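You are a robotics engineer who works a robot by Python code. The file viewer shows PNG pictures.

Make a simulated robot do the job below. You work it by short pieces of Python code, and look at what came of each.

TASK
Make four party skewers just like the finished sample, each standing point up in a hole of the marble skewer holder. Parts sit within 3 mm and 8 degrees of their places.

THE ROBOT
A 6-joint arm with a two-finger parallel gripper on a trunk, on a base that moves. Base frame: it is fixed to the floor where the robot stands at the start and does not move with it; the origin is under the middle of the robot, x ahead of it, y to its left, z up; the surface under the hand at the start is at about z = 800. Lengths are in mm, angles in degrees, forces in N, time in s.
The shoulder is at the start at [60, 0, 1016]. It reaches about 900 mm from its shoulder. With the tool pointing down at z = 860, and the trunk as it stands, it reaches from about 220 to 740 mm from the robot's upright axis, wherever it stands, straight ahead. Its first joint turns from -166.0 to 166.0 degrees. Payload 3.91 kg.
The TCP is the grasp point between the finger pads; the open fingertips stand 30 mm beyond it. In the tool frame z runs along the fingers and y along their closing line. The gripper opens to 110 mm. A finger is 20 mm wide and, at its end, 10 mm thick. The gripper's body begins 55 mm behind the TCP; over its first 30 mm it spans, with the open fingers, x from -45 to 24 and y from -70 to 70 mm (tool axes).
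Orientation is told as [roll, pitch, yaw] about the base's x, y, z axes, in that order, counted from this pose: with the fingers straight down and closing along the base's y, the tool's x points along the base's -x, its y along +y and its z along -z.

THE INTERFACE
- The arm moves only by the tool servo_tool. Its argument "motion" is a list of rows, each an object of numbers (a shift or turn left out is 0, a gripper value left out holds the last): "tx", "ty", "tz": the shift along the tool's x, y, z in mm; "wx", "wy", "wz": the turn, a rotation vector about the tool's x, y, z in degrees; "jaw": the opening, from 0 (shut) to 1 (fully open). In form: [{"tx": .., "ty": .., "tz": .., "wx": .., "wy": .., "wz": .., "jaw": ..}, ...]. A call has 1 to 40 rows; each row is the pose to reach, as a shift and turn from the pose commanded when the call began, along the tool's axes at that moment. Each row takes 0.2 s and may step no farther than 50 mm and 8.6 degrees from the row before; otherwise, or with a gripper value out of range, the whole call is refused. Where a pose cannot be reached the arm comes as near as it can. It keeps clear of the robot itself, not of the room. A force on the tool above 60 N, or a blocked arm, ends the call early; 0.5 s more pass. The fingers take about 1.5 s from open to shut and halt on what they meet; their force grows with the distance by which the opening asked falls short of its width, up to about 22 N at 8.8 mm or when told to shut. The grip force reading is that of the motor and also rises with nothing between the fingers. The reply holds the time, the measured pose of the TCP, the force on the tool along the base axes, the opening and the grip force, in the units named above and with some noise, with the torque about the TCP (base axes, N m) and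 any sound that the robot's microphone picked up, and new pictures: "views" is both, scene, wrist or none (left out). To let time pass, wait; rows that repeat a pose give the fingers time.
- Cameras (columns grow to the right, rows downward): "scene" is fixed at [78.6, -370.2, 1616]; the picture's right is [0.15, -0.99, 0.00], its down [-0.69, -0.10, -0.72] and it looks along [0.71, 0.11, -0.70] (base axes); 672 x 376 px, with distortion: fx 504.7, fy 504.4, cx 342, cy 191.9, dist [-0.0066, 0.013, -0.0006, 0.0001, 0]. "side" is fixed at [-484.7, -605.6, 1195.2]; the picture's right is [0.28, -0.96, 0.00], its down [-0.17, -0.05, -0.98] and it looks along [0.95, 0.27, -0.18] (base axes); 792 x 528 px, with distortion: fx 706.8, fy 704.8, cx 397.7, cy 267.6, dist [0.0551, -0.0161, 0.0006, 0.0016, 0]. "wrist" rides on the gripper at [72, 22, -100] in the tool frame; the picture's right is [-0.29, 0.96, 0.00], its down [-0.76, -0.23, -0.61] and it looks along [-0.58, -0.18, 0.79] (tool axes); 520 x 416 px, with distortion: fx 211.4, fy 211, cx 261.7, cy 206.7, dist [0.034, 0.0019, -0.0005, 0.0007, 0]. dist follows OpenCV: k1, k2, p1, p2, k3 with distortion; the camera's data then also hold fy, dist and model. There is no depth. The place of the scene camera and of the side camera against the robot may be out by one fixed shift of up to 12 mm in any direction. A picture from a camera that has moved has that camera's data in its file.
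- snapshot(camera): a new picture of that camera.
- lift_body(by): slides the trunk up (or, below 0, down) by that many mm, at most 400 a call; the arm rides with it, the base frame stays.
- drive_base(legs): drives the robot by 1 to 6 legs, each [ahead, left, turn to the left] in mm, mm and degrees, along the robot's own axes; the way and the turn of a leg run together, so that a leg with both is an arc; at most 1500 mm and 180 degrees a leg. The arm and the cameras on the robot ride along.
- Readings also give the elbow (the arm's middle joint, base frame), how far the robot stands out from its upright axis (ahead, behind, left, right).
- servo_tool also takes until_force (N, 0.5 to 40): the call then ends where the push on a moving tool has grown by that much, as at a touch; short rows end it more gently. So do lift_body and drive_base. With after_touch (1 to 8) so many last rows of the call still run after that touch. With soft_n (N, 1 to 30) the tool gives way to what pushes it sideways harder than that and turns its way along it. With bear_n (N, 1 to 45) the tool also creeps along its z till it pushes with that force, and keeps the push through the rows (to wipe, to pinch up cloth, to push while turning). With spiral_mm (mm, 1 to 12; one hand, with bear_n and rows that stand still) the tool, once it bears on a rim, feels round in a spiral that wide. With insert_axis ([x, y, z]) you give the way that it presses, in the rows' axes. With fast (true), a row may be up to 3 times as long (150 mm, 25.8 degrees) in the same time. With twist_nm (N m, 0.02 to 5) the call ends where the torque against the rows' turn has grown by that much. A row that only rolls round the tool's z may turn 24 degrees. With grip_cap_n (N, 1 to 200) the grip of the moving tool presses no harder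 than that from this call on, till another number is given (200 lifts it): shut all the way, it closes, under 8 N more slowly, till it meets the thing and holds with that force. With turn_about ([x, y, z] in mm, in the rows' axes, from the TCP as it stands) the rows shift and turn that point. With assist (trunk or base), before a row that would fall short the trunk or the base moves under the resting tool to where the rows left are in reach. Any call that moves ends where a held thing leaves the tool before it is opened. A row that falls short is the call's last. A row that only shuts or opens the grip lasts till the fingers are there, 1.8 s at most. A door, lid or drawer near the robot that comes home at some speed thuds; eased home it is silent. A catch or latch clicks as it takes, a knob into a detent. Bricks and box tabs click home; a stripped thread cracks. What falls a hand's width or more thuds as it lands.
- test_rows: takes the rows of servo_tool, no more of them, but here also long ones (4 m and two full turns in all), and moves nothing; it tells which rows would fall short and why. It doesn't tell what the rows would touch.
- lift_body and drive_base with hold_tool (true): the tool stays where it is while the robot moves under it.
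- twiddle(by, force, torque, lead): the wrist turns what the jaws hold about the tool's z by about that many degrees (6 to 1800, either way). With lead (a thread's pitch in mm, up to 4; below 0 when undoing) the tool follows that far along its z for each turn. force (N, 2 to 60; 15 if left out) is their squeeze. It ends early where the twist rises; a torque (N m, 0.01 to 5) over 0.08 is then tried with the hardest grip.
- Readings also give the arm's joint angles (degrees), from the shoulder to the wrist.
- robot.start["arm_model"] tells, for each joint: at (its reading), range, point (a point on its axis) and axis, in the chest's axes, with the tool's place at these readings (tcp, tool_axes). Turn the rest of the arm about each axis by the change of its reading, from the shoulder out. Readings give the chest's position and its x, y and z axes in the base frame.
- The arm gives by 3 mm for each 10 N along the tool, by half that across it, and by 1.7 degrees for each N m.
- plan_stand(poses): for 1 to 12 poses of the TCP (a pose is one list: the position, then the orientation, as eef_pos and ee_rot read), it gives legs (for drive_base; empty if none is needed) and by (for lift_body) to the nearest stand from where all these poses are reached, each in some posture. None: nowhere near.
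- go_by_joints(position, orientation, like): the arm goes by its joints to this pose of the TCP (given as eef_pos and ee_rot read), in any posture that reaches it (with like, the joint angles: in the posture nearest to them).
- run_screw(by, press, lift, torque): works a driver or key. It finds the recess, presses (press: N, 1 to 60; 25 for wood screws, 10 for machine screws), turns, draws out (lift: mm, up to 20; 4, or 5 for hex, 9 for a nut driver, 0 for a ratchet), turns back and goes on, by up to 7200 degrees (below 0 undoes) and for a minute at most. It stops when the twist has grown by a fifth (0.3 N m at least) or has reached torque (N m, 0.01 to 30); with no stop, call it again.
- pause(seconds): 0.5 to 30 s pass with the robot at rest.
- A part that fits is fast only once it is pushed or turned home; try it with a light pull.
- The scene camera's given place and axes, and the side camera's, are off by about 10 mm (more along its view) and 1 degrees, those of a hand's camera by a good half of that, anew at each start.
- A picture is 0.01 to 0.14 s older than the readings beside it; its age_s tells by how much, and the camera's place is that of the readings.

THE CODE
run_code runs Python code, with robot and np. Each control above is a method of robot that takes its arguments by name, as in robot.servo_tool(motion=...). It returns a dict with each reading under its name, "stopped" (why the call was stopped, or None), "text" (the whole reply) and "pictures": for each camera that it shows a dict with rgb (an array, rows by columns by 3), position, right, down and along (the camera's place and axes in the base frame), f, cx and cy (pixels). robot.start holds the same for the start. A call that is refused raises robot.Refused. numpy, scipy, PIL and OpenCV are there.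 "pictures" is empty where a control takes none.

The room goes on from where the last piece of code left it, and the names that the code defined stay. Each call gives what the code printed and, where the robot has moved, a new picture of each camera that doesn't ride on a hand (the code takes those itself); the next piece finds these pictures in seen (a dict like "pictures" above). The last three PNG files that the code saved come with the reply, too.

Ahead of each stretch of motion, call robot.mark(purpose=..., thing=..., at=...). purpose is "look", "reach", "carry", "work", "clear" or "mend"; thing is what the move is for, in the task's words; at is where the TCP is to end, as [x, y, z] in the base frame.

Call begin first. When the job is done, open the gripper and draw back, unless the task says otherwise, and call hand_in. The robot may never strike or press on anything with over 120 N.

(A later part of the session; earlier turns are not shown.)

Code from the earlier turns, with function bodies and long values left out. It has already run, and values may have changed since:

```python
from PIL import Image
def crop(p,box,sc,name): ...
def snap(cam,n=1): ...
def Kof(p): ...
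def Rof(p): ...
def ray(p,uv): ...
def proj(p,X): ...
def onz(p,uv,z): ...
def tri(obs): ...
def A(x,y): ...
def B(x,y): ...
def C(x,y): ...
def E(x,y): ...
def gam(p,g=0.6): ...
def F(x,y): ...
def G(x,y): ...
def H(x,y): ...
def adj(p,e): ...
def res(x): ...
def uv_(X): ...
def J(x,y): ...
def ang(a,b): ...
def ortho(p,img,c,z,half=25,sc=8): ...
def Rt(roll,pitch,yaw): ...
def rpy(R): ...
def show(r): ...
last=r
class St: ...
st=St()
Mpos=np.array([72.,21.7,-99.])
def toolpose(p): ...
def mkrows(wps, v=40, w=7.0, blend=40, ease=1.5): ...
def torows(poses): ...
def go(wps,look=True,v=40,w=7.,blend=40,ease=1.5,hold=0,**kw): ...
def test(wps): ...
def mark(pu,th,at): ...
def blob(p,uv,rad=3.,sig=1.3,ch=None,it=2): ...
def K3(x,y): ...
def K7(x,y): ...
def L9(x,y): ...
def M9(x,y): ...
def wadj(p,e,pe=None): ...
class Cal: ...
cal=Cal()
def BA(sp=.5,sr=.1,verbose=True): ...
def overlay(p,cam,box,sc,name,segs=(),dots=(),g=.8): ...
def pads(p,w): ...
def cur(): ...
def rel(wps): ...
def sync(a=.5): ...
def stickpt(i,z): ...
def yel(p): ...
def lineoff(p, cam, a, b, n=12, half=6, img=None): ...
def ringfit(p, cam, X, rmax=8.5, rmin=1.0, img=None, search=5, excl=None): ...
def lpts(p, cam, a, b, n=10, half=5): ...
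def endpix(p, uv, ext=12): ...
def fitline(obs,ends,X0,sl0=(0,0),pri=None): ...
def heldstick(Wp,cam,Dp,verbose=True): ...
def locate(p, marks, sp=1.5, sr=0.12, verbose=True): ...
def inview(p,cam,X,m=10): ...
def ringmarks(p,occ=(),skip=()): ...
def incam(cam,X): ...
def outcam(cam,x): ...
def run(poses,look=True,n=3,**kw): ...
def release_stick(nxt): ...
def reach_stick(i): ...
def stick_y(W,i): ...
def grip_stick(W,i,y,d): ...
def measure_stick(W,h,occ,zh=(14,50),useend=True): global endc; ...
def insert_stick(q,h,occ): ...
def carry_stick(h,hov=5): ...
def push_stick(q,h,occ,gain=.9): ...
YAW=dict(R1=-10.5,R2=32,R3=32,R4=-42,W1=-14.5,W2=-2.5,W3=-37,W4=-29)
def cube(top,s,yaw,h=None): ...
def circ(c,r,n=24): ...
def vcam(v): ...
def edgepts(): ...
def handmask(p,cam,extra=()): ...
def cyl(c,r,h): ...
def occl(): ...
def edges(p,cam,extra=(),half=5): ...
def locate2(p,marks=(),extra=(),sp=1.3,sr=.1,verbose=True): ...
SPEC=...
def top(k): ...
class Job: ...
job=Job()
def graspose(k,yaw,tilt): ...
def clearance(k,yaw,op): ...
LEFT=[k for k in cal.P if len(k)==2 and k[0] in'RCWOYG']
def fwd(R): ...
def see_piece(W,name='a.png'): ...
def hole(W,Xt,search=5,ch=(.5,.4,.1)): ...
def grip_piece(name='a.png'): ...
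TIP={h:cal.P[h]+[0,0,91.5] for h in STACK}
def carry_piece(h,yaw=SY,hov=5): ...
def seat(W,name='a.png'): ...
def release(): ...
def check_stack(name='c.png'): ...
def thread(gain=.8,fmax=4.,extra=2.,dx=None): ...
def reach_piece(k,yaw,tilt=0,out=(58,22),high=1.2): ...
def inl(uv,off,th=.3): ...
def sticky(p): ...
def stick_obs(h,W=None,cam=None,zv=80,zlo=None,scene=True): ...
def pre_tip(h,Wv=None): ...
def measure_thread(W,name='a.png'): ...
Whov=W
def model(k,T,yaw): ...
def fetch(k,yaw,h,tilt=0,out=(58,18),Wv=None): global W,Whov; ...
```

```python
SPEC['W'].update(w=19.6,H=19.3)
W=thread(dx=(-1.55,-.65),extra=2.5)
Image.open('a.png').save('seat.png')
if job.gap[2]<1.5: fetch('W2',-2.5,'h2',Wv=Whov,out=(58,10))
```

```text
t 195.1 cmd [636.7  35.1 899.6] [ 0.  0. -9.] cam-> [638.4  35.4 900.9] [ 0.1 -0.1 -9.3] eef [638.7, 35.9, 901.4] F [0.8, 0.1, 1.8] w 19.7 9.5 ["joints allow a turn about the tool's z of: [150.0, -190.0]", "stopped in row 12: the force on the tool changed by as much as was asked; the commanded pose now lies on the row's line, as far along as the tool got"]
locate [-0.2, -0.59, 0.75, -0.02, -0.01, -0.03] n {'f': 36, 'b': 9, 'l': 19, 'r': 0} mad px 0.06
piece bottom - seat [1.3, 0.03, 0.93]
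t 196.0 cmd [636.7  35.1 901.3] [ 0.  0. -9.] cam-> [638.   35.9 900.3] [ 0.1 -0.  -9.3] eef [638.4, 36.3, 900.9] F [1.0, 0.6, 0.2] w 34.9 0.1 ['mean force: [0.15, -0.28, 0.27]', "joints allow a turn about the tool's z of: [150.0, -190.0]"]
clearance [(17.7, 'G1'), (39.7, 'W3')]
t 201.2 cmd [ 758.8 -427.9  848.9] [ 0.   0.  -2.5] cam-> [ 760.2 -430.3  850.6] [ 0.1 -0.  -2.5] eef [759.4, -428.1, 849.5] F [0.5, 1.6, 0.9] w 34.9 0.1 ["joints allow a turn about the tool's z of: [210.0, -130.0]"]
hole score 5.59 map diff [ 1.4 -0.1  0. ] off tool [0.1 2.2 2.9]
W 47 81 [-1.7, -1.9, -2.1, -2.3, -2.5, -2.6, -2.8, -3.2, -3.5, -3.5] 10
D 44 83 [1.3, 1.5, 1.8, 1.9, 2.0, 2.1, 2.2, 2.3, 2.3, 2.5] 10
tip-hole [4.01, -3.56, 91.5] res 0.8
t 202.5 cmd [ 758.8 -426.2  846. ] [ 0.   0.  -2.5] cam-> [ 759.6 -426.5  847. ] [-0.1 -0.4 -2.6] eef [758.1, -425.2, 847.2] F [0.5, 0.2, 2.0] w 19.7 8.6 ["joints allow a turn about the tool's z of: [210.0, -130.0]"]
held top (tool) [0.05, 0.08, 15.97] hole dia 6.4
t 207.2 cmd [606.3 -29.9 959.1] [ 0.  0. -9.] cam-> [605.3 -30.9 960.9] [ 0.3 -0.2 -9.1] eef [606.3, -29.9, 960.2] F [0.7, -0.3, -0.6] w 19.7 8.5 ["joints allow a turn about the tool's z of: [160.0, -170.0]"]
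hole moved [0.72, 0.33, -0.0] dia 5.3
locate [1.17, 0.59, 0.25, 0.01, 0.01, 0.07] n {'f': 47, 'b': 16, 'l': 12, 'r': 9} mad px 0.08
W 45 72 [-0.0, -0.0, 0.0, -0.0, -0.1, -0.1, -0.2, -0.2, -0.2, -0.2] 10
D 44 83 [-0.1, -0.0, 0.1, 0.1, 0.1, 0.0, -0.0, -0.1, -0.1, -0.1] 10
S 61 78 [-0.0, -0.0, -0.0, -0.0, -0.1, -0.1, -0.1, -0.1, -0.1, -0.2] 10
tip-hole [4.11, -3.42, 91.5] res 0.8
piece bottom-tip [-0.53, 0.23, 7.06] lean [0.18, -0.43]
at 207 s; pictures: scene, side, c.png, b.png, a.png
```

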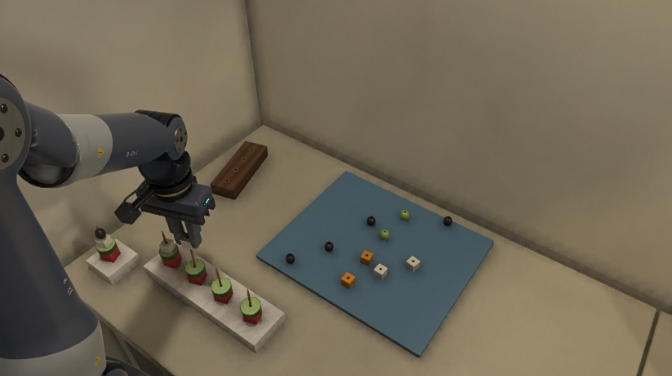

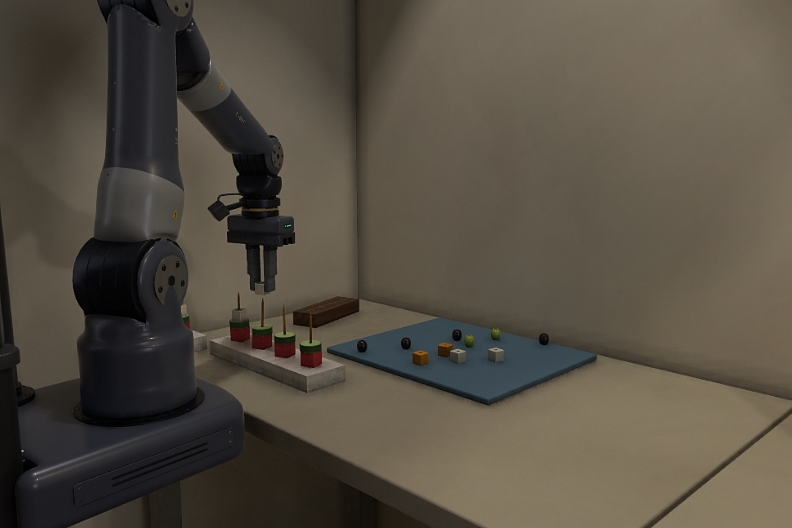

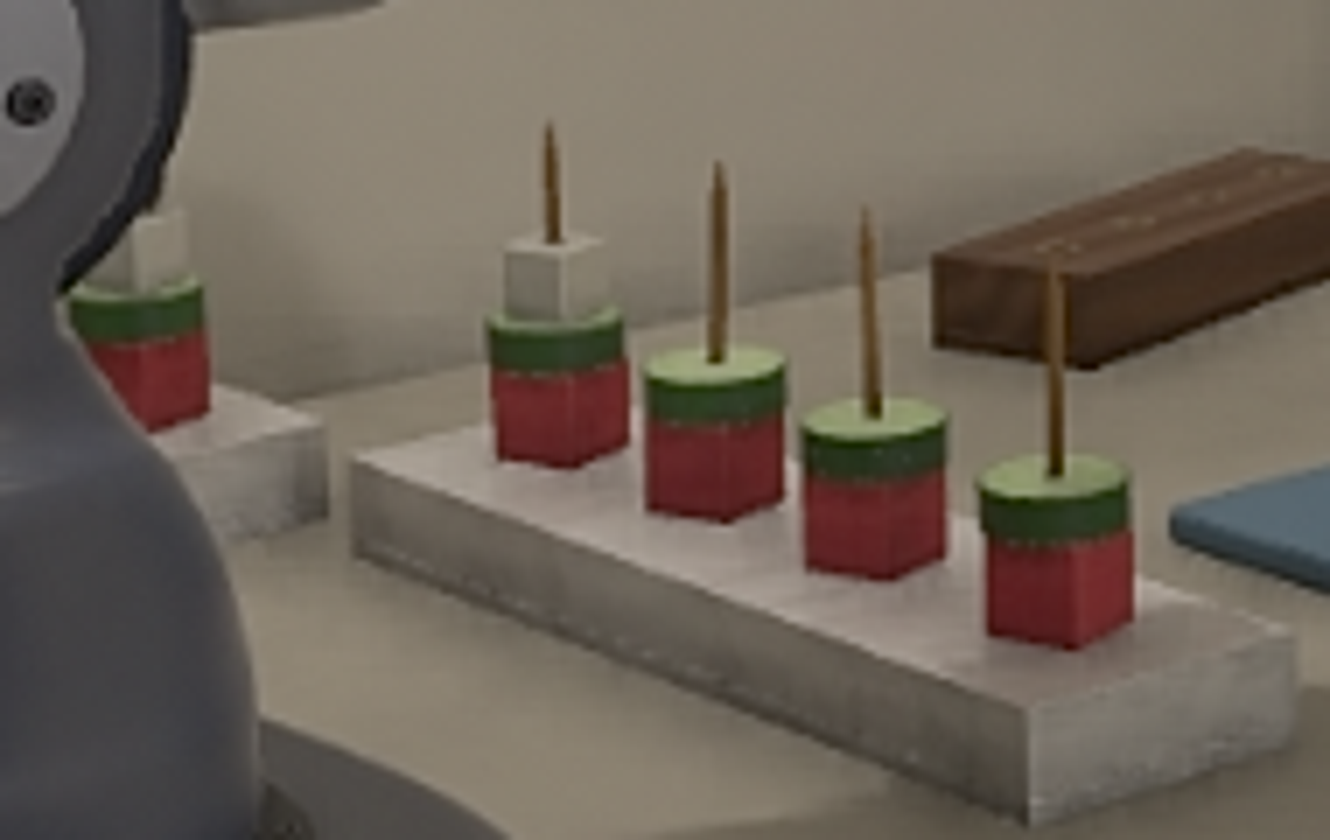

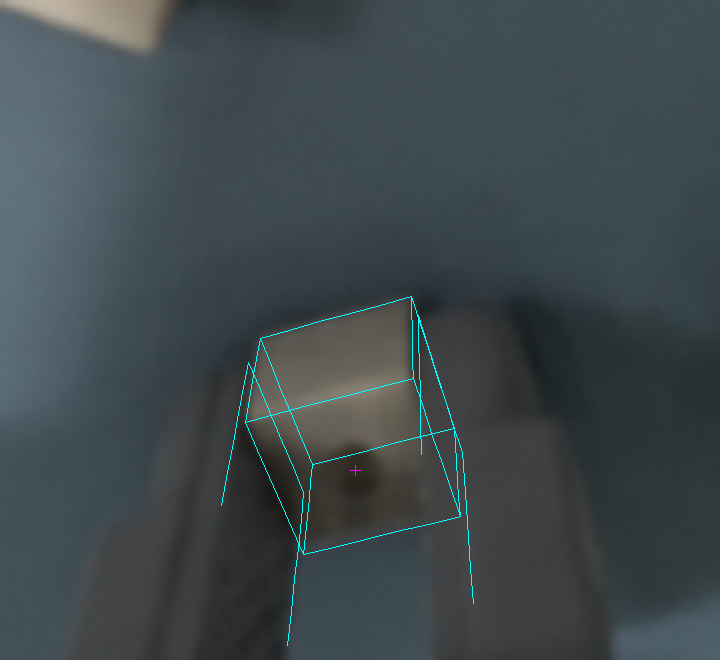

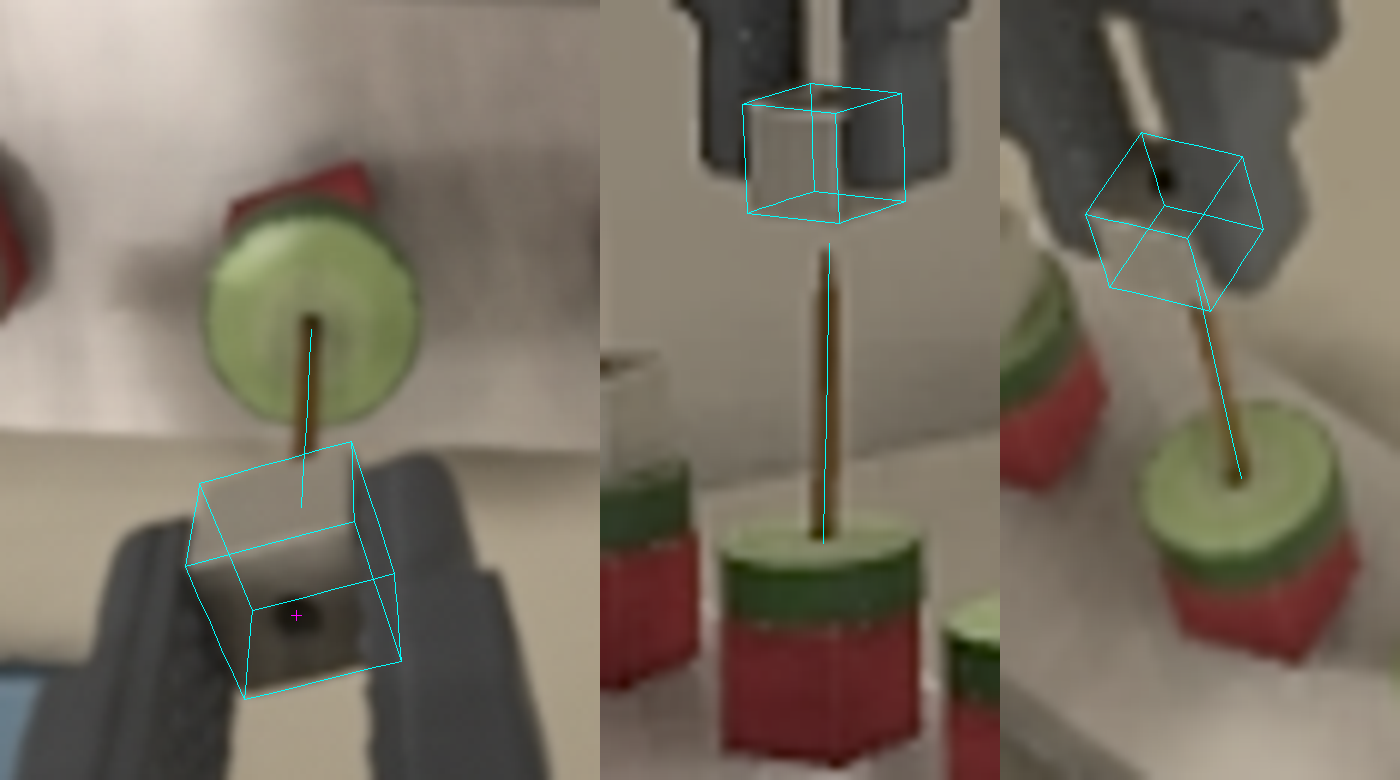

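```python
def thread(gain=.8,fmax=4.,extra=2.,dx=None,bias=(-.6,0)):
    s=SPEC[job.k[0]];h=job.h;p0=st.p.copy();e=job.err;c=-e[:2]*gain if dx is None else np.array(dx)
    gap=e[2];run_=91.5-s['base'];lean=(cal.P[h]-TIP[h])[:2]+bias
    zs=[gap*.3,gap*.7,gap+2]+list(np.linspace(gap+6,gap+run_-4,max(2,int(run_/8))))+[gap+run_-1,gap+run_+extra*.4,gap+run_+extra]
    ps=[(p0+np.r_[c*(.75 if i==0 else 1)+lean*np.clip((z-gap-6)/(run_-12),0,1),-z],st.R,0.) for i,z in enumerate(zs)]
    W=run(ps,until_force=fmax,grip_cap_n=10);return seat(W)
W=thread(dx=(.4,-.15),extra=2.)
if job.gap[2]<1.5: fetch('W3',-37,'h3',Wv=Whov,out=(58,10))
```

```text
t 210.9 cmd [602.  -26.6 895.8] [ 0.  0. -9.] cam-> [602.2 -27.1 901.3] [ 0.2 -0.1 -9. ] eef [600.8, -26.8, 901.6] F [0.6, 0.8, 1.6] w 19.7 8.3 ["joints allow a turn about the tool's z of: [160.0, -180.0]", "stopped in row 12: the force on the tool changed by as much as was asked; the commanded pose now lies on the row's line, as far along as the tool got"]
locate [0.17, -0.74, 0.06, -0.01, -0.01, -0.06] n {'f': 47, 'b': 9, 'l': 12, 'r': 10} mad px 0.06
piece bottom - seat [-0.66, -1.02, 1.49]
t 211.4 cmd [602.  -26.6 900.4] [ 0.  0. -9.] cam-> [602.4 -26.2 900.6] [ 0.2 -0.2 -9. ] eef [601.3, -26.3, 901.2] F [-0.1, -1.0, -0.3] w 34.5 0.1 ['mean force: [0.34, 0.04, 0.2]', "joints allow a turn about the tool's z of: [160.0, -180.0]"]
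clearance [(35.1, 'W4'), (47.0, 'Y1')]
t 216.0 cmd [ 695.4 -430.2  848.9] [  0.   0. -37.] cam-> [ 694.9 -431.5  847.9] [ -0.1   0.1 -36.9] eef [693.9, -430.6, 848.2] F [0.3, 0.8, 0.3] w 34.5 0.1 ["joints allow a turn about the tool's z of: [180.0, -160.0]"]
hole score 6.08 map diff [0.5 0.6 0. ] off tool [0.3 2.2 0.1]
W 47 81 [2.4, 2.8, 3.0, 3.3, 3.6, 3.8, 4.2, 4.5, 4.8, 5.0] 10
D 44 83 [0.2, 0.1, 0.1, 0.1, 0.1, 0.0, -0.0, 0.0, 0.0, -0.0] 10
tip-hole [-0.04, 0.71, 91.5] res 0.6
t 217.2 cmd [ 696.5 -428.8  848.8] [  0.   0. -37.] cam-> [ 694.9 -431.9  850.6] [ -0.1   0.3 -36.9] eef [695.0, -430.3, 847.9] F [0.1, 0.6, 0.6] w 19.9 8.5 ["joints allow a turn about the tool's z of: [180.0, -160.0]"]
held top (tool) [-2.29, -0.14, 19.53] hole dia 5.8
t 221.6 cmd [566.8 -86.6 962.6] [ 0.  0. -9.] cam-> [565.5 -87.  961.1] [-0.1  0.2 -9. ] eef [565.9, -85.5, 960.2] F [-0.7, -0.2, -0.1] w 19.9 9.3 ["joints allow a turn about the tool's z of: [170.0, -160.0]"]
hole moved [1.12, 0.0, 0.0] dia 5.2
locate [1.53, 0.63, 0.37, 0.03, -0.02, 0.02] n {'f': 47, 'b': 11, 'l': 9, 'r': 18} mad px 0.06
W 45 68 [-0.3, -0.3, -0.3, -0.3, -0.2, -0.2, -0.2, -0.2, -0.2, 0.0] 10
D 44 83 [0.1, 0.1, 0.1, 0.1, 0.0, 0.0, -0.0, 0.0, 0.1, -0.0] 10
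S 61 78 [-0.0, -0.0, -0.1, -0.1, -0.0, -0.0, -0.0, -0.0, -0.1, -0.1] 10
tip-hole [0.35, 0.84, 91.5] res 1.1
piece bottom-tip [-1.25, 0.33, 3.86] lean [-0.11, -0.0]
at 222 s; pictures: scene, side, c.png, b.png, a.png
```

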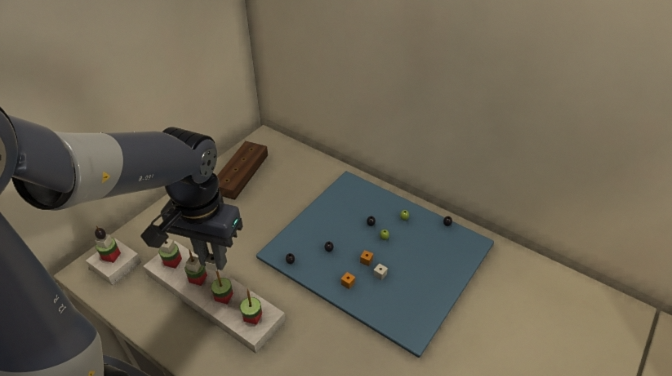

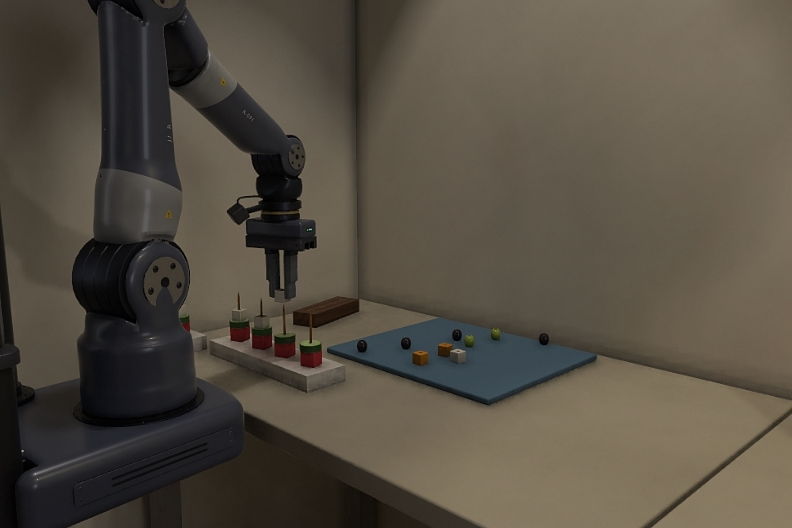

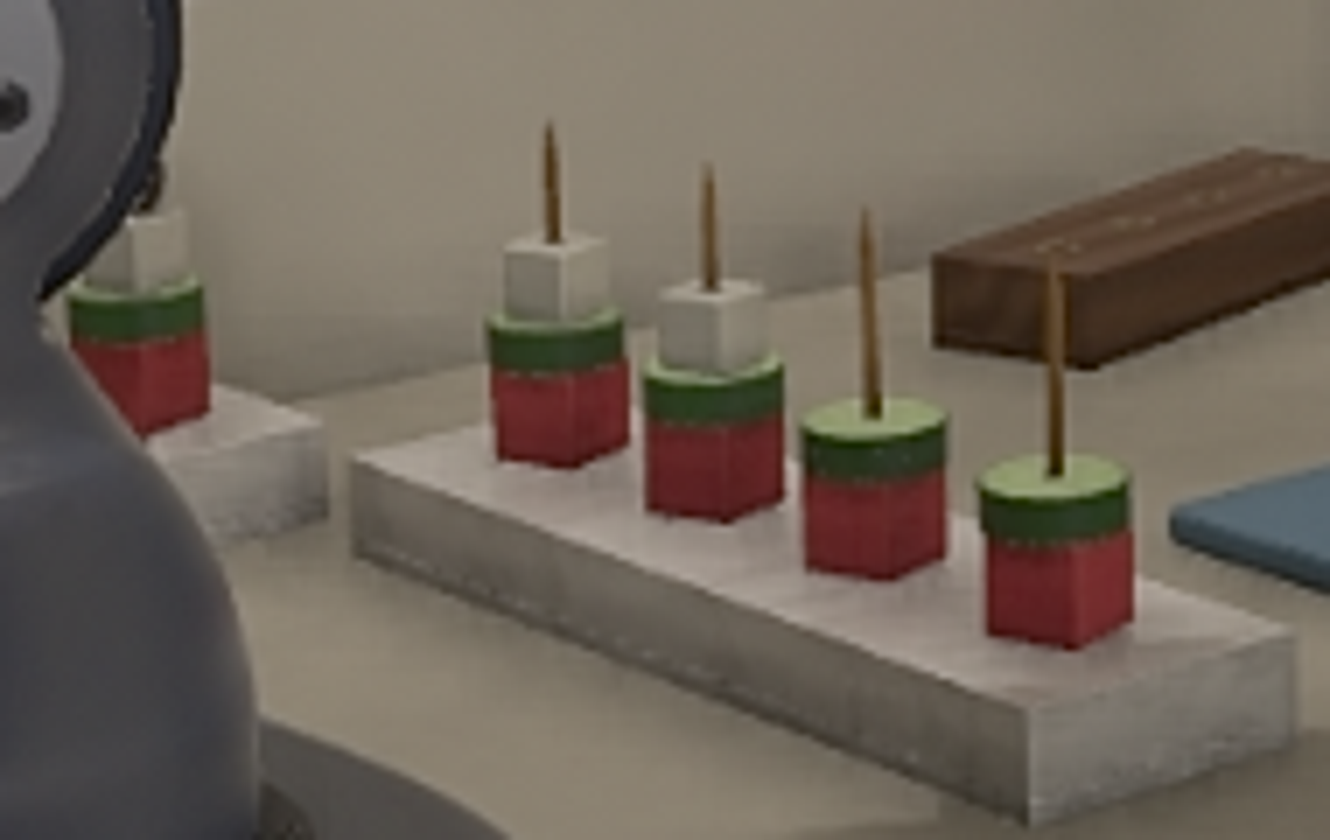

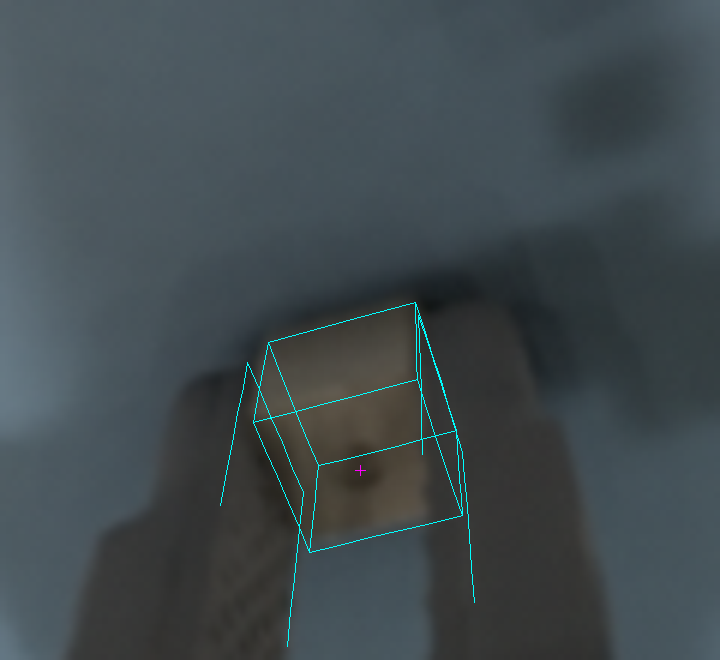

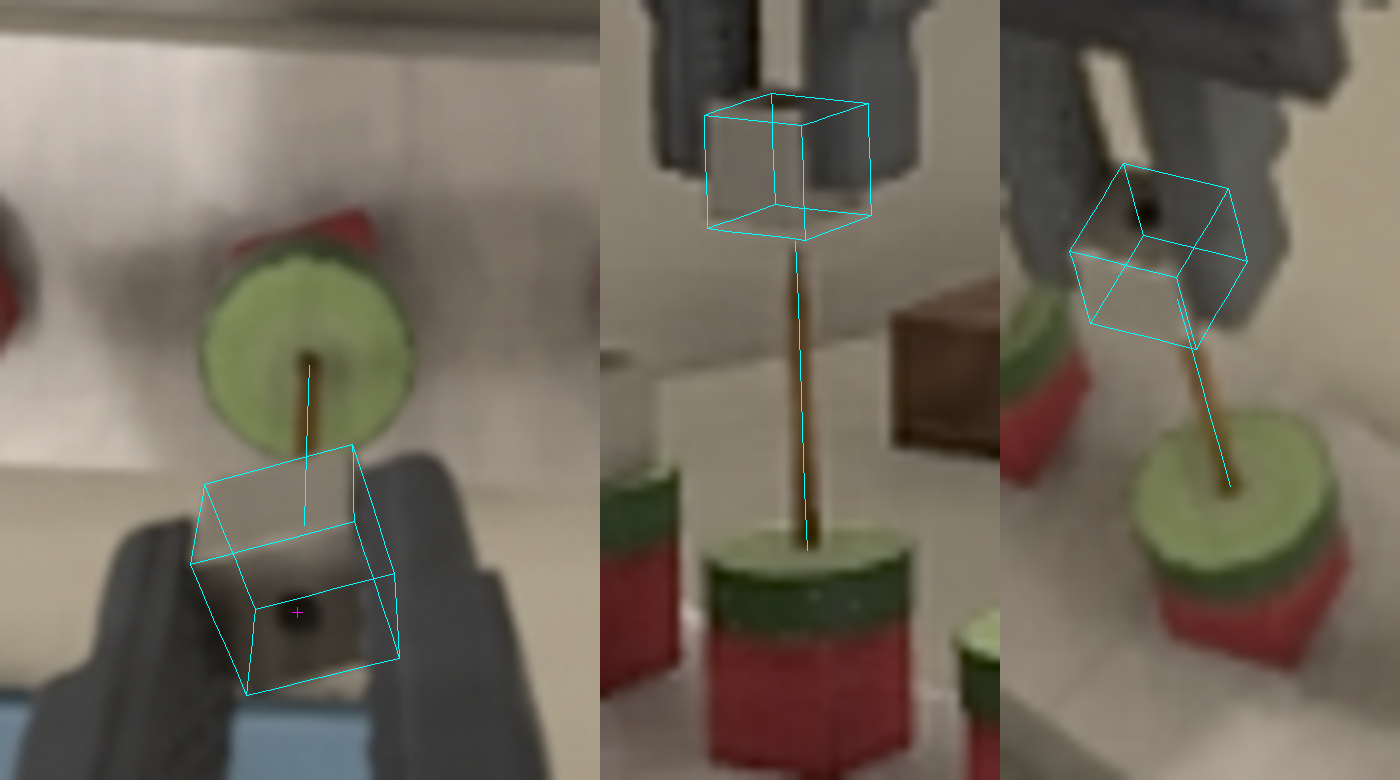

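```python
def along_ray(Xt,z):
    c=Mpos+cal.w[:3];return c+(Xt-c)*(z-c[2])/(Xt[2]-c[2])
job.top=along_ray(job.top+[1.12,0,0],17.2);measure_thread(W)
def grip_piece(name='a.png'):
    s=SPEC[job.k[0]];o=job.off.copy();o[0]=o[0] if abs(o[0])>1.5 else 0;o[1]*=.8
    dz=(st.R@o)[2];zs=[cur()[0][2]+dz,last['eef_pos'][2]+dz+.3]
    p1=st.p+st.R@o
    W=run([(p1,st.R,(s['w']+9)/110),(p1,st.R,0.)],grip_cap_n=10)
    tp,R=toolpose(W);cam=wadj(W,cal.w);zs+=[tp[2],last['eef_pos'][2]+.3];ez=tp[2]-np.mean(zs)+.5
    Xt=job.top-o;Xt[1]=0;X=tp+R@Xt;X[2]=top(job.k)[2]+ez
    Y,uv,s_=hole(W,R.T@(X-tp),3);job.top=R.T@(Y-tp);job.up=R.T@[0,0,1.];print('held top (tool)',job.top.round(2).tolist(),'hole dia',round(s_,1),'z',np.array(zs))
    overlay(W,cam,(195,115,315,225),6,name,model(job.k,Y,job.yaw)+pads(W,W['width']+1.6),[Y]);LEFT.remove(job.k);return W
```

```text
hole moved [-0.0, 0.0, -0.0] dia 5.2
locate [1.53, 0.63, 0.37, 0.03, -0.02, 0.02] n {'f': 47, 'b': 11, 'l': 9, 'r': 18} mad px 0.06
W 45 71 [-0.2, -0.2, -0.1, -0.1, -0.0, -0.0, 0.0, 0.1, 0.2, 0.6] 10
D 44 83 [0.1, 0.1, 0.0, 0.0, 0.0, -0.0, -0.0, -0.0, 0.0, -0.0] 10
S 61 78 [-0.1, -0.1, -0.1, -0.1, -0.1, -0.1, -0.1, -0.1, -0.1, -0.1] 10
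tip-hole [0.28, 0.81, 91.5] res 2.0
piece bottom-tip [-2.5, 1.12, 6.2] lean [-0.11, -0.0]
at 222 s; pictures: a.png
```

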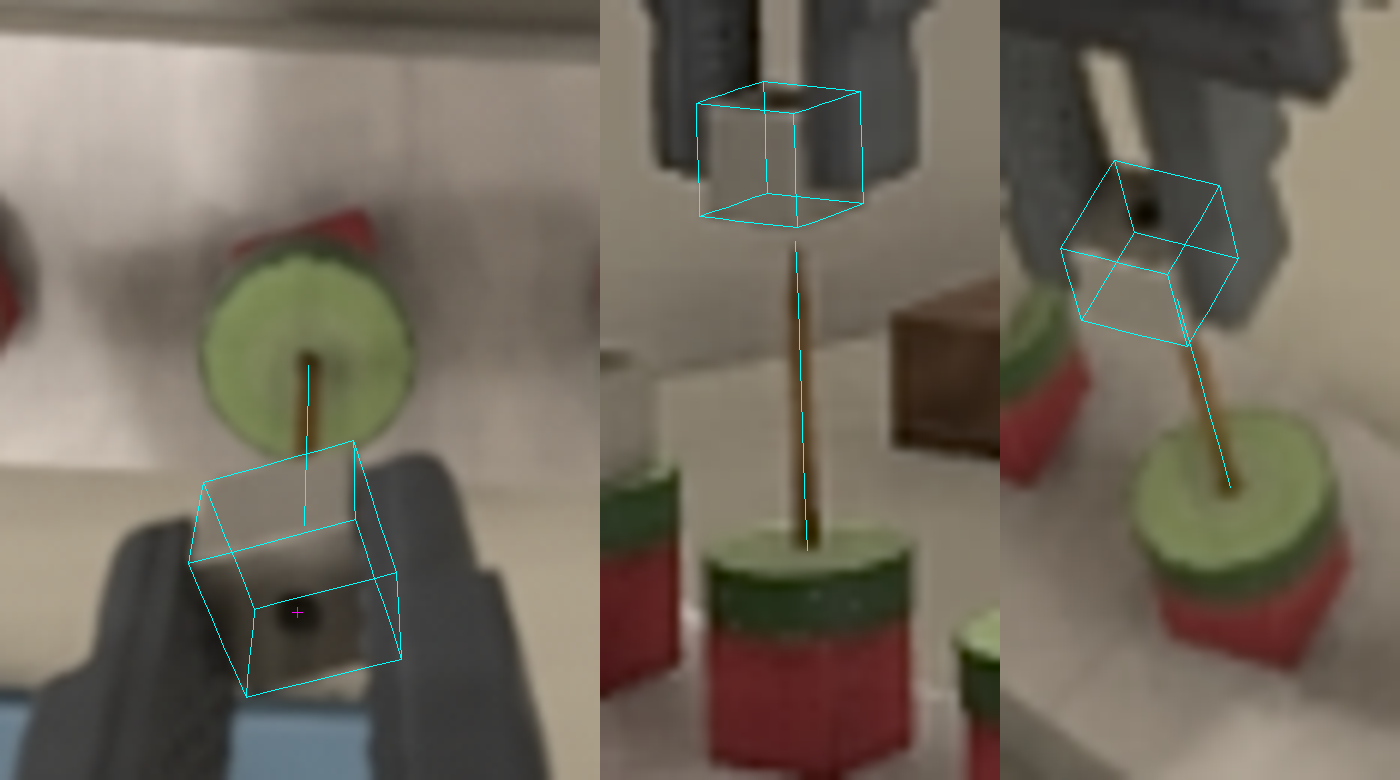

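```python
W=thread(dx=(1.5,-.55),extra=2.)
if job.gap[2]<2.2: fetch('W4',61,'h4',Wv=Whov,out=(58,10))
```

```text
t 225.4 cmd [567.4 -88.  900.2] [ 0.  0. -9.] cam-> [567.8 -88.8 904.1] [ 0.1 -0.2 -9. ] eef [567.1, -86.0, 902.7] F [0.2, 0.3, 1.5] w 19.9 9.0 ["joints allow a turn about the tool's z of: [170.0, -160.0]", "stopped in row 12: the force on the tool changed by as much as was asked; the commanded pose now lies on the row's line, as far along as the tool got"]
locate [0.66, 0.86, -1.01, 0.02, 0.02, 0.06] n {'f': 47, 'b': 8, 'l': 9, 'r': 13} mad px 0.07
piece bottom - seat [-0.56, 0.46, 1.96]
t 226.0 cmd [567.4 -88.  904.8] [ 0.  0. -9.] cam-> [568.2 -88.5 903.7] [ 0.1 -0.1 -9. ] eef [567.6, -85.6, 902.3] F [-0.6, -0.2, 0.7] w 34.7 0.0 ['mean force: [0.08, 0.03, 0.45]', "joints allow a turn about the tool's z of: [170.0, -160.0]"]
clearance [(16.9, 'Y1'), (23.1, 'Y2')]
t 230.2 cmd [ 668.6 -368.4  848.8] [ 0.  0. 61.] cam-> [ 669.1 -368.1  845.9] [-0.2  0.2 61. ] eef [669.5, -367.4, 845.5] F [-0.8, 0.1, -1.1] w 34.7 0.1 ["joints allow a turn about the tool's z of: [270.0, -70.0]"]
hole score 5.91 map diff [-0.1  0.6  0. ] off tool [ 0.1  0.7 -1.8]
W 47 81 [2.8, 3.0, 3.3, 3.6, 3.8, 4.1, 4.5, 4.8, 5.1, 5.4] 10
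D 44 61 [-0.1, -0.1, -0.1, -0.1, -0.1, -0.1, -0.1, -0.1, -0.1, -0.2] 10
tip-hole [-3.03, -3.2, 91.5] res 0.5
t 231.4 cmd [ 668.1 -368.2  850.6] [ 0.  0. 61.] cam-> [ 669.1 -367.8  847.9] [-0.   0.2 60.9] eef [668.1, -367.4, 848.2] F [0.0, 1.5, 1.6] w 19.5 8.3 ["joints allow a turn about the tool's z of: [270.0, -70.0]"]
held top (tool) [-0.13, 0.19, 16.48] hole dia 6.0 z [847.6 847.6 847.9 848.5]
t 235.9 cmd [ 532.5 -152.8  959.5] [ 0.  0. -9.] cam-> [ 533.5 -151.9  958.4] [-0.1 -0.1 -8.9] eef [532.8, -151.7, 958.4] F [-0.3, 0.1, -0.8] w 19.3 11.0 ["joints allow a turn about the tool's z of: [190.0, -150.0]"]
hole moved [-0.47, 0.0, 0.0] dia 5.5
locate [-0.37, 0.54, 0.25, 0.02, 0.01, 0.02] n {'f': 47, 'b': 7, 'l': 8, 'r': 20} mad px 0.07
W 45 69 [-0.3, -0.3, -0.3, -0.4, -0.5, -0.5, -0.6, -0.6, -0.6, -0.6] 10
D 44 61 [0.0, 0.0, 0.0, 0.0, 0.0, 0.0, 0.0, 0.0, -0.0, -0.1] 10
S 61 78 [-0.3, -0.2, -0.2, -0.1, -0.1, -0.1, -0.1, -0.1, -0.1, -0.2] 10
tip-hole [-2.28, -2.83, 91.5] res 0.5
piece bottom-tip [0.43, 0.92, 4.09] lean [-0.3, 0.12]
at 236 s; pictures: scene, side, c.png, b.png, a.png
```

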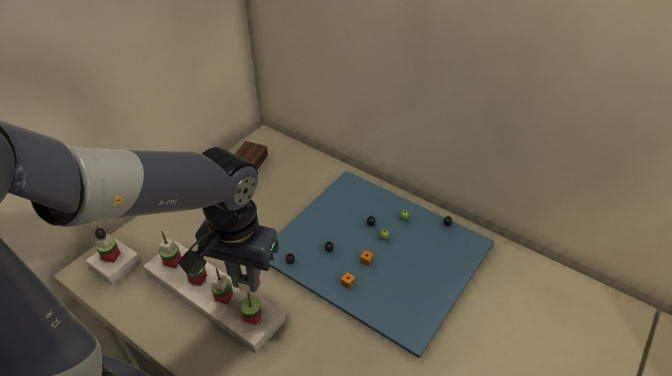

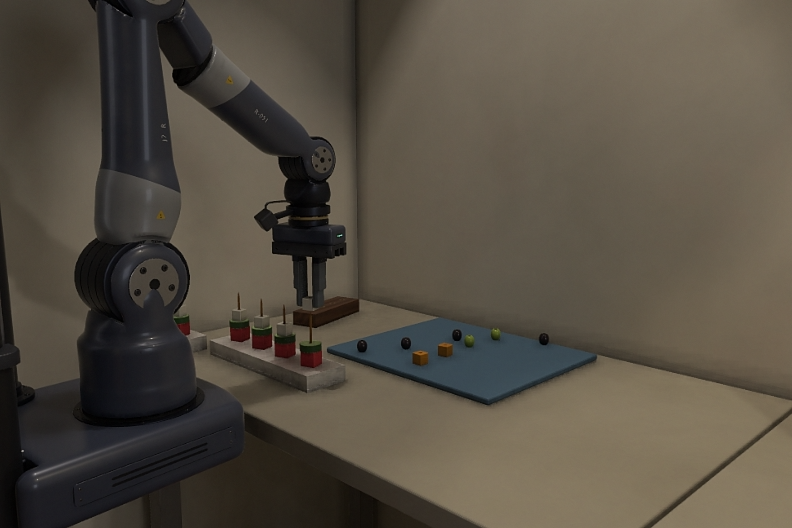

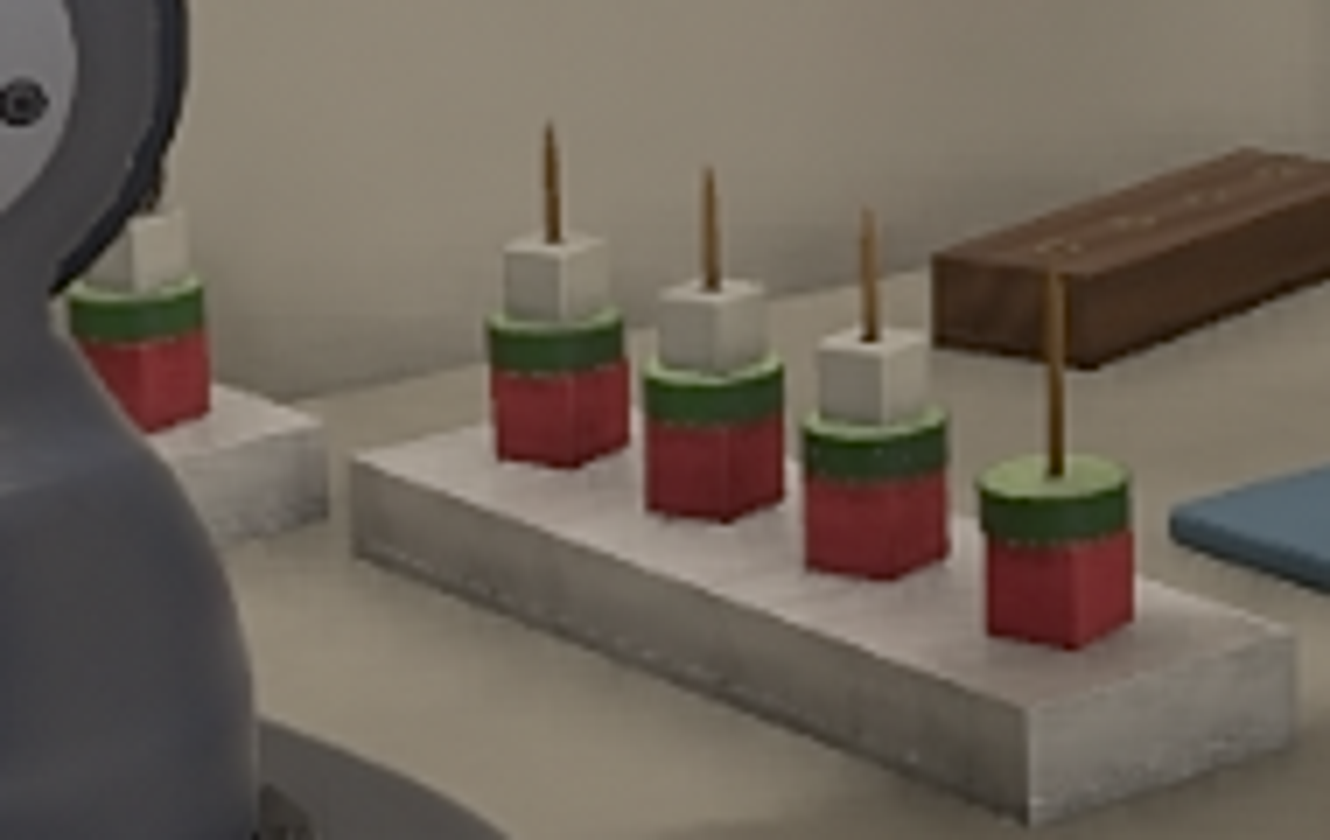

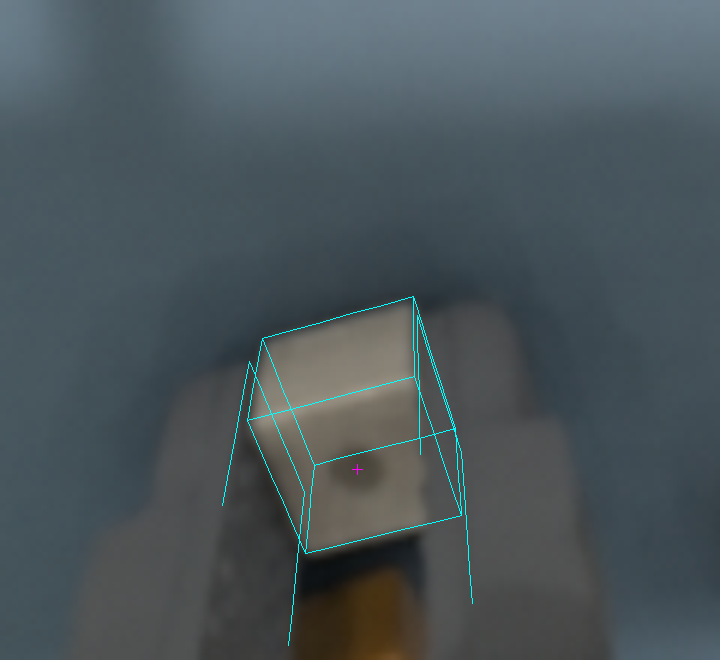

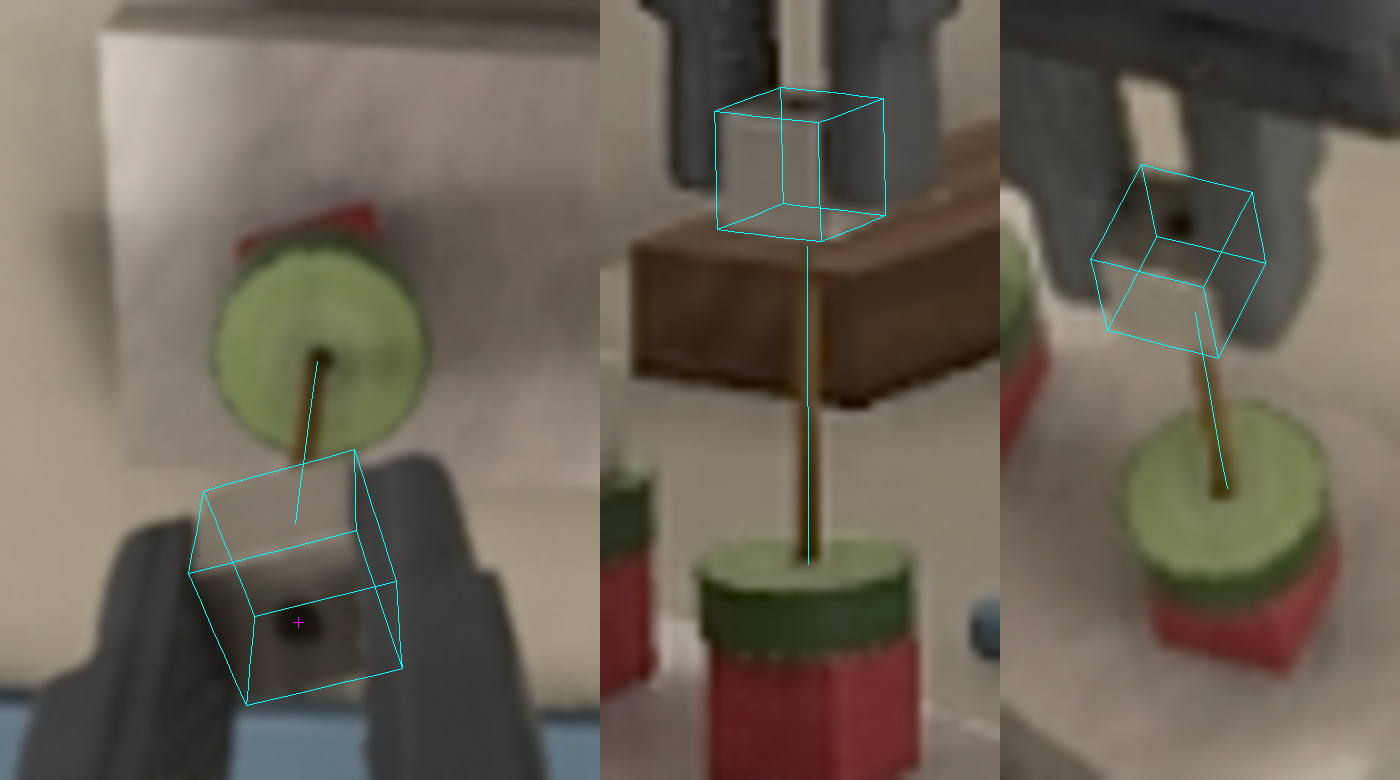

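```python
W=thread(dx=(-.3,-.75),extra=2.,bias=(0,0))
for k in('O1','O2','O3','O4'): print(k,[(y,clearance(k,y,33)[0][0]) for y in range(-60,21,10)])
SPEC['O']['base']=57.
if job.gap[2]<2.2:
    release();W=reach_piece('O1',-9,out=(58,6),high=.5);see_piece(W,'b.png');check_stack();crop(gam(W,.55),(225,150,285,210),14,'a.png')
```

```text
t 239.5 cmd [ 534.5 -150.7  899.2] [ 0.  0. -9.] cam-> [ 534.3 -149.9  901.9] [ 0.  -0.  -8.8] eef [534.1, -149.1, 902.0] F [-0.4, -0.2, 0.7] w 19.3 10.9 ["joints allow a turn about the tool's z of: [190.0, -150.0]", "stopped in row 12: the force on the tool changed by as much as was asked; the commanded pose now lies on the row's line, as far along as the tool got"]
locate [0.52, 0.2, -0.2, -0.01, -0.0, 0.03] n {'f': 39, 'b': 5, 'l': 0, 'r': 17} mad px 0.08
piece bottom - seat [-0.11, -0.18, 1.43]
O1 [(-60, 63.5), (-50, 62.1), (-40, 58.2), (-30, 53.0), (-20, 48.5), (-10, 44.8), (0, 42.4), (10, 41.4), (20, 42.1)]
O2 [(-60, 41.4), (-50, 38.1), (-40, 36.0), (-30, 35.5), (-20, 36.5), (-10, 36.9), (0, 35.6), (10, 35.7), (20, 37.3)]
O3 [(-60, 5.4), (-50, 6.3), (-40, 5.9), (-30, 4.8), (-20, 6.2), (-10, 10.0), (0, 15.0), (10, 19.8), (20, 23.5)]
O4 [(-60, 60.4), (-50, 56.2), (-40, 53.1), (-30, 51.3), (-20, 50.8), (-10, 51.9), (0, 52.2), (10, 50.9), (20, 51.1)]
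t 240.0 cmd [ 534.5 -150.7  902.5] [ 0.  0. -9.] cam-> [ 533.7 -149.8  901.3] [-0.1 -0.1 -8.8] eef [533.7, -148.4, 901.9] F [0.2, 0.5, -0.6] w 34.3 0.0 ['mean force: [0.24, 0.0, 0.64]', "joints allow a turn about the tool's z of: [190.0, -150.0]"]
clearance [(44.5, 'O2'), (80.9, 'Y2')]
t 242.5 cmd [ 677.7 -188.3  846.5] [ 0.  0. -9.] cam-> [ 676.9 -187.9  844.1] [ 0.1 -0.1 -8.8] eef [676.8, -188.4, 844.0] F [0.4, 1.1, -0.7] w 33.7 0.1 ["joints allow a turn about the tool's z of: [180.0, -150.0]"]
hole score 4.89 map diff [-0.8 -0.2  0. ] off tool [ 0.1 -0.6 -2. ]
at 243 s; pictures: scene, side, b.png, c.png, a.png
```

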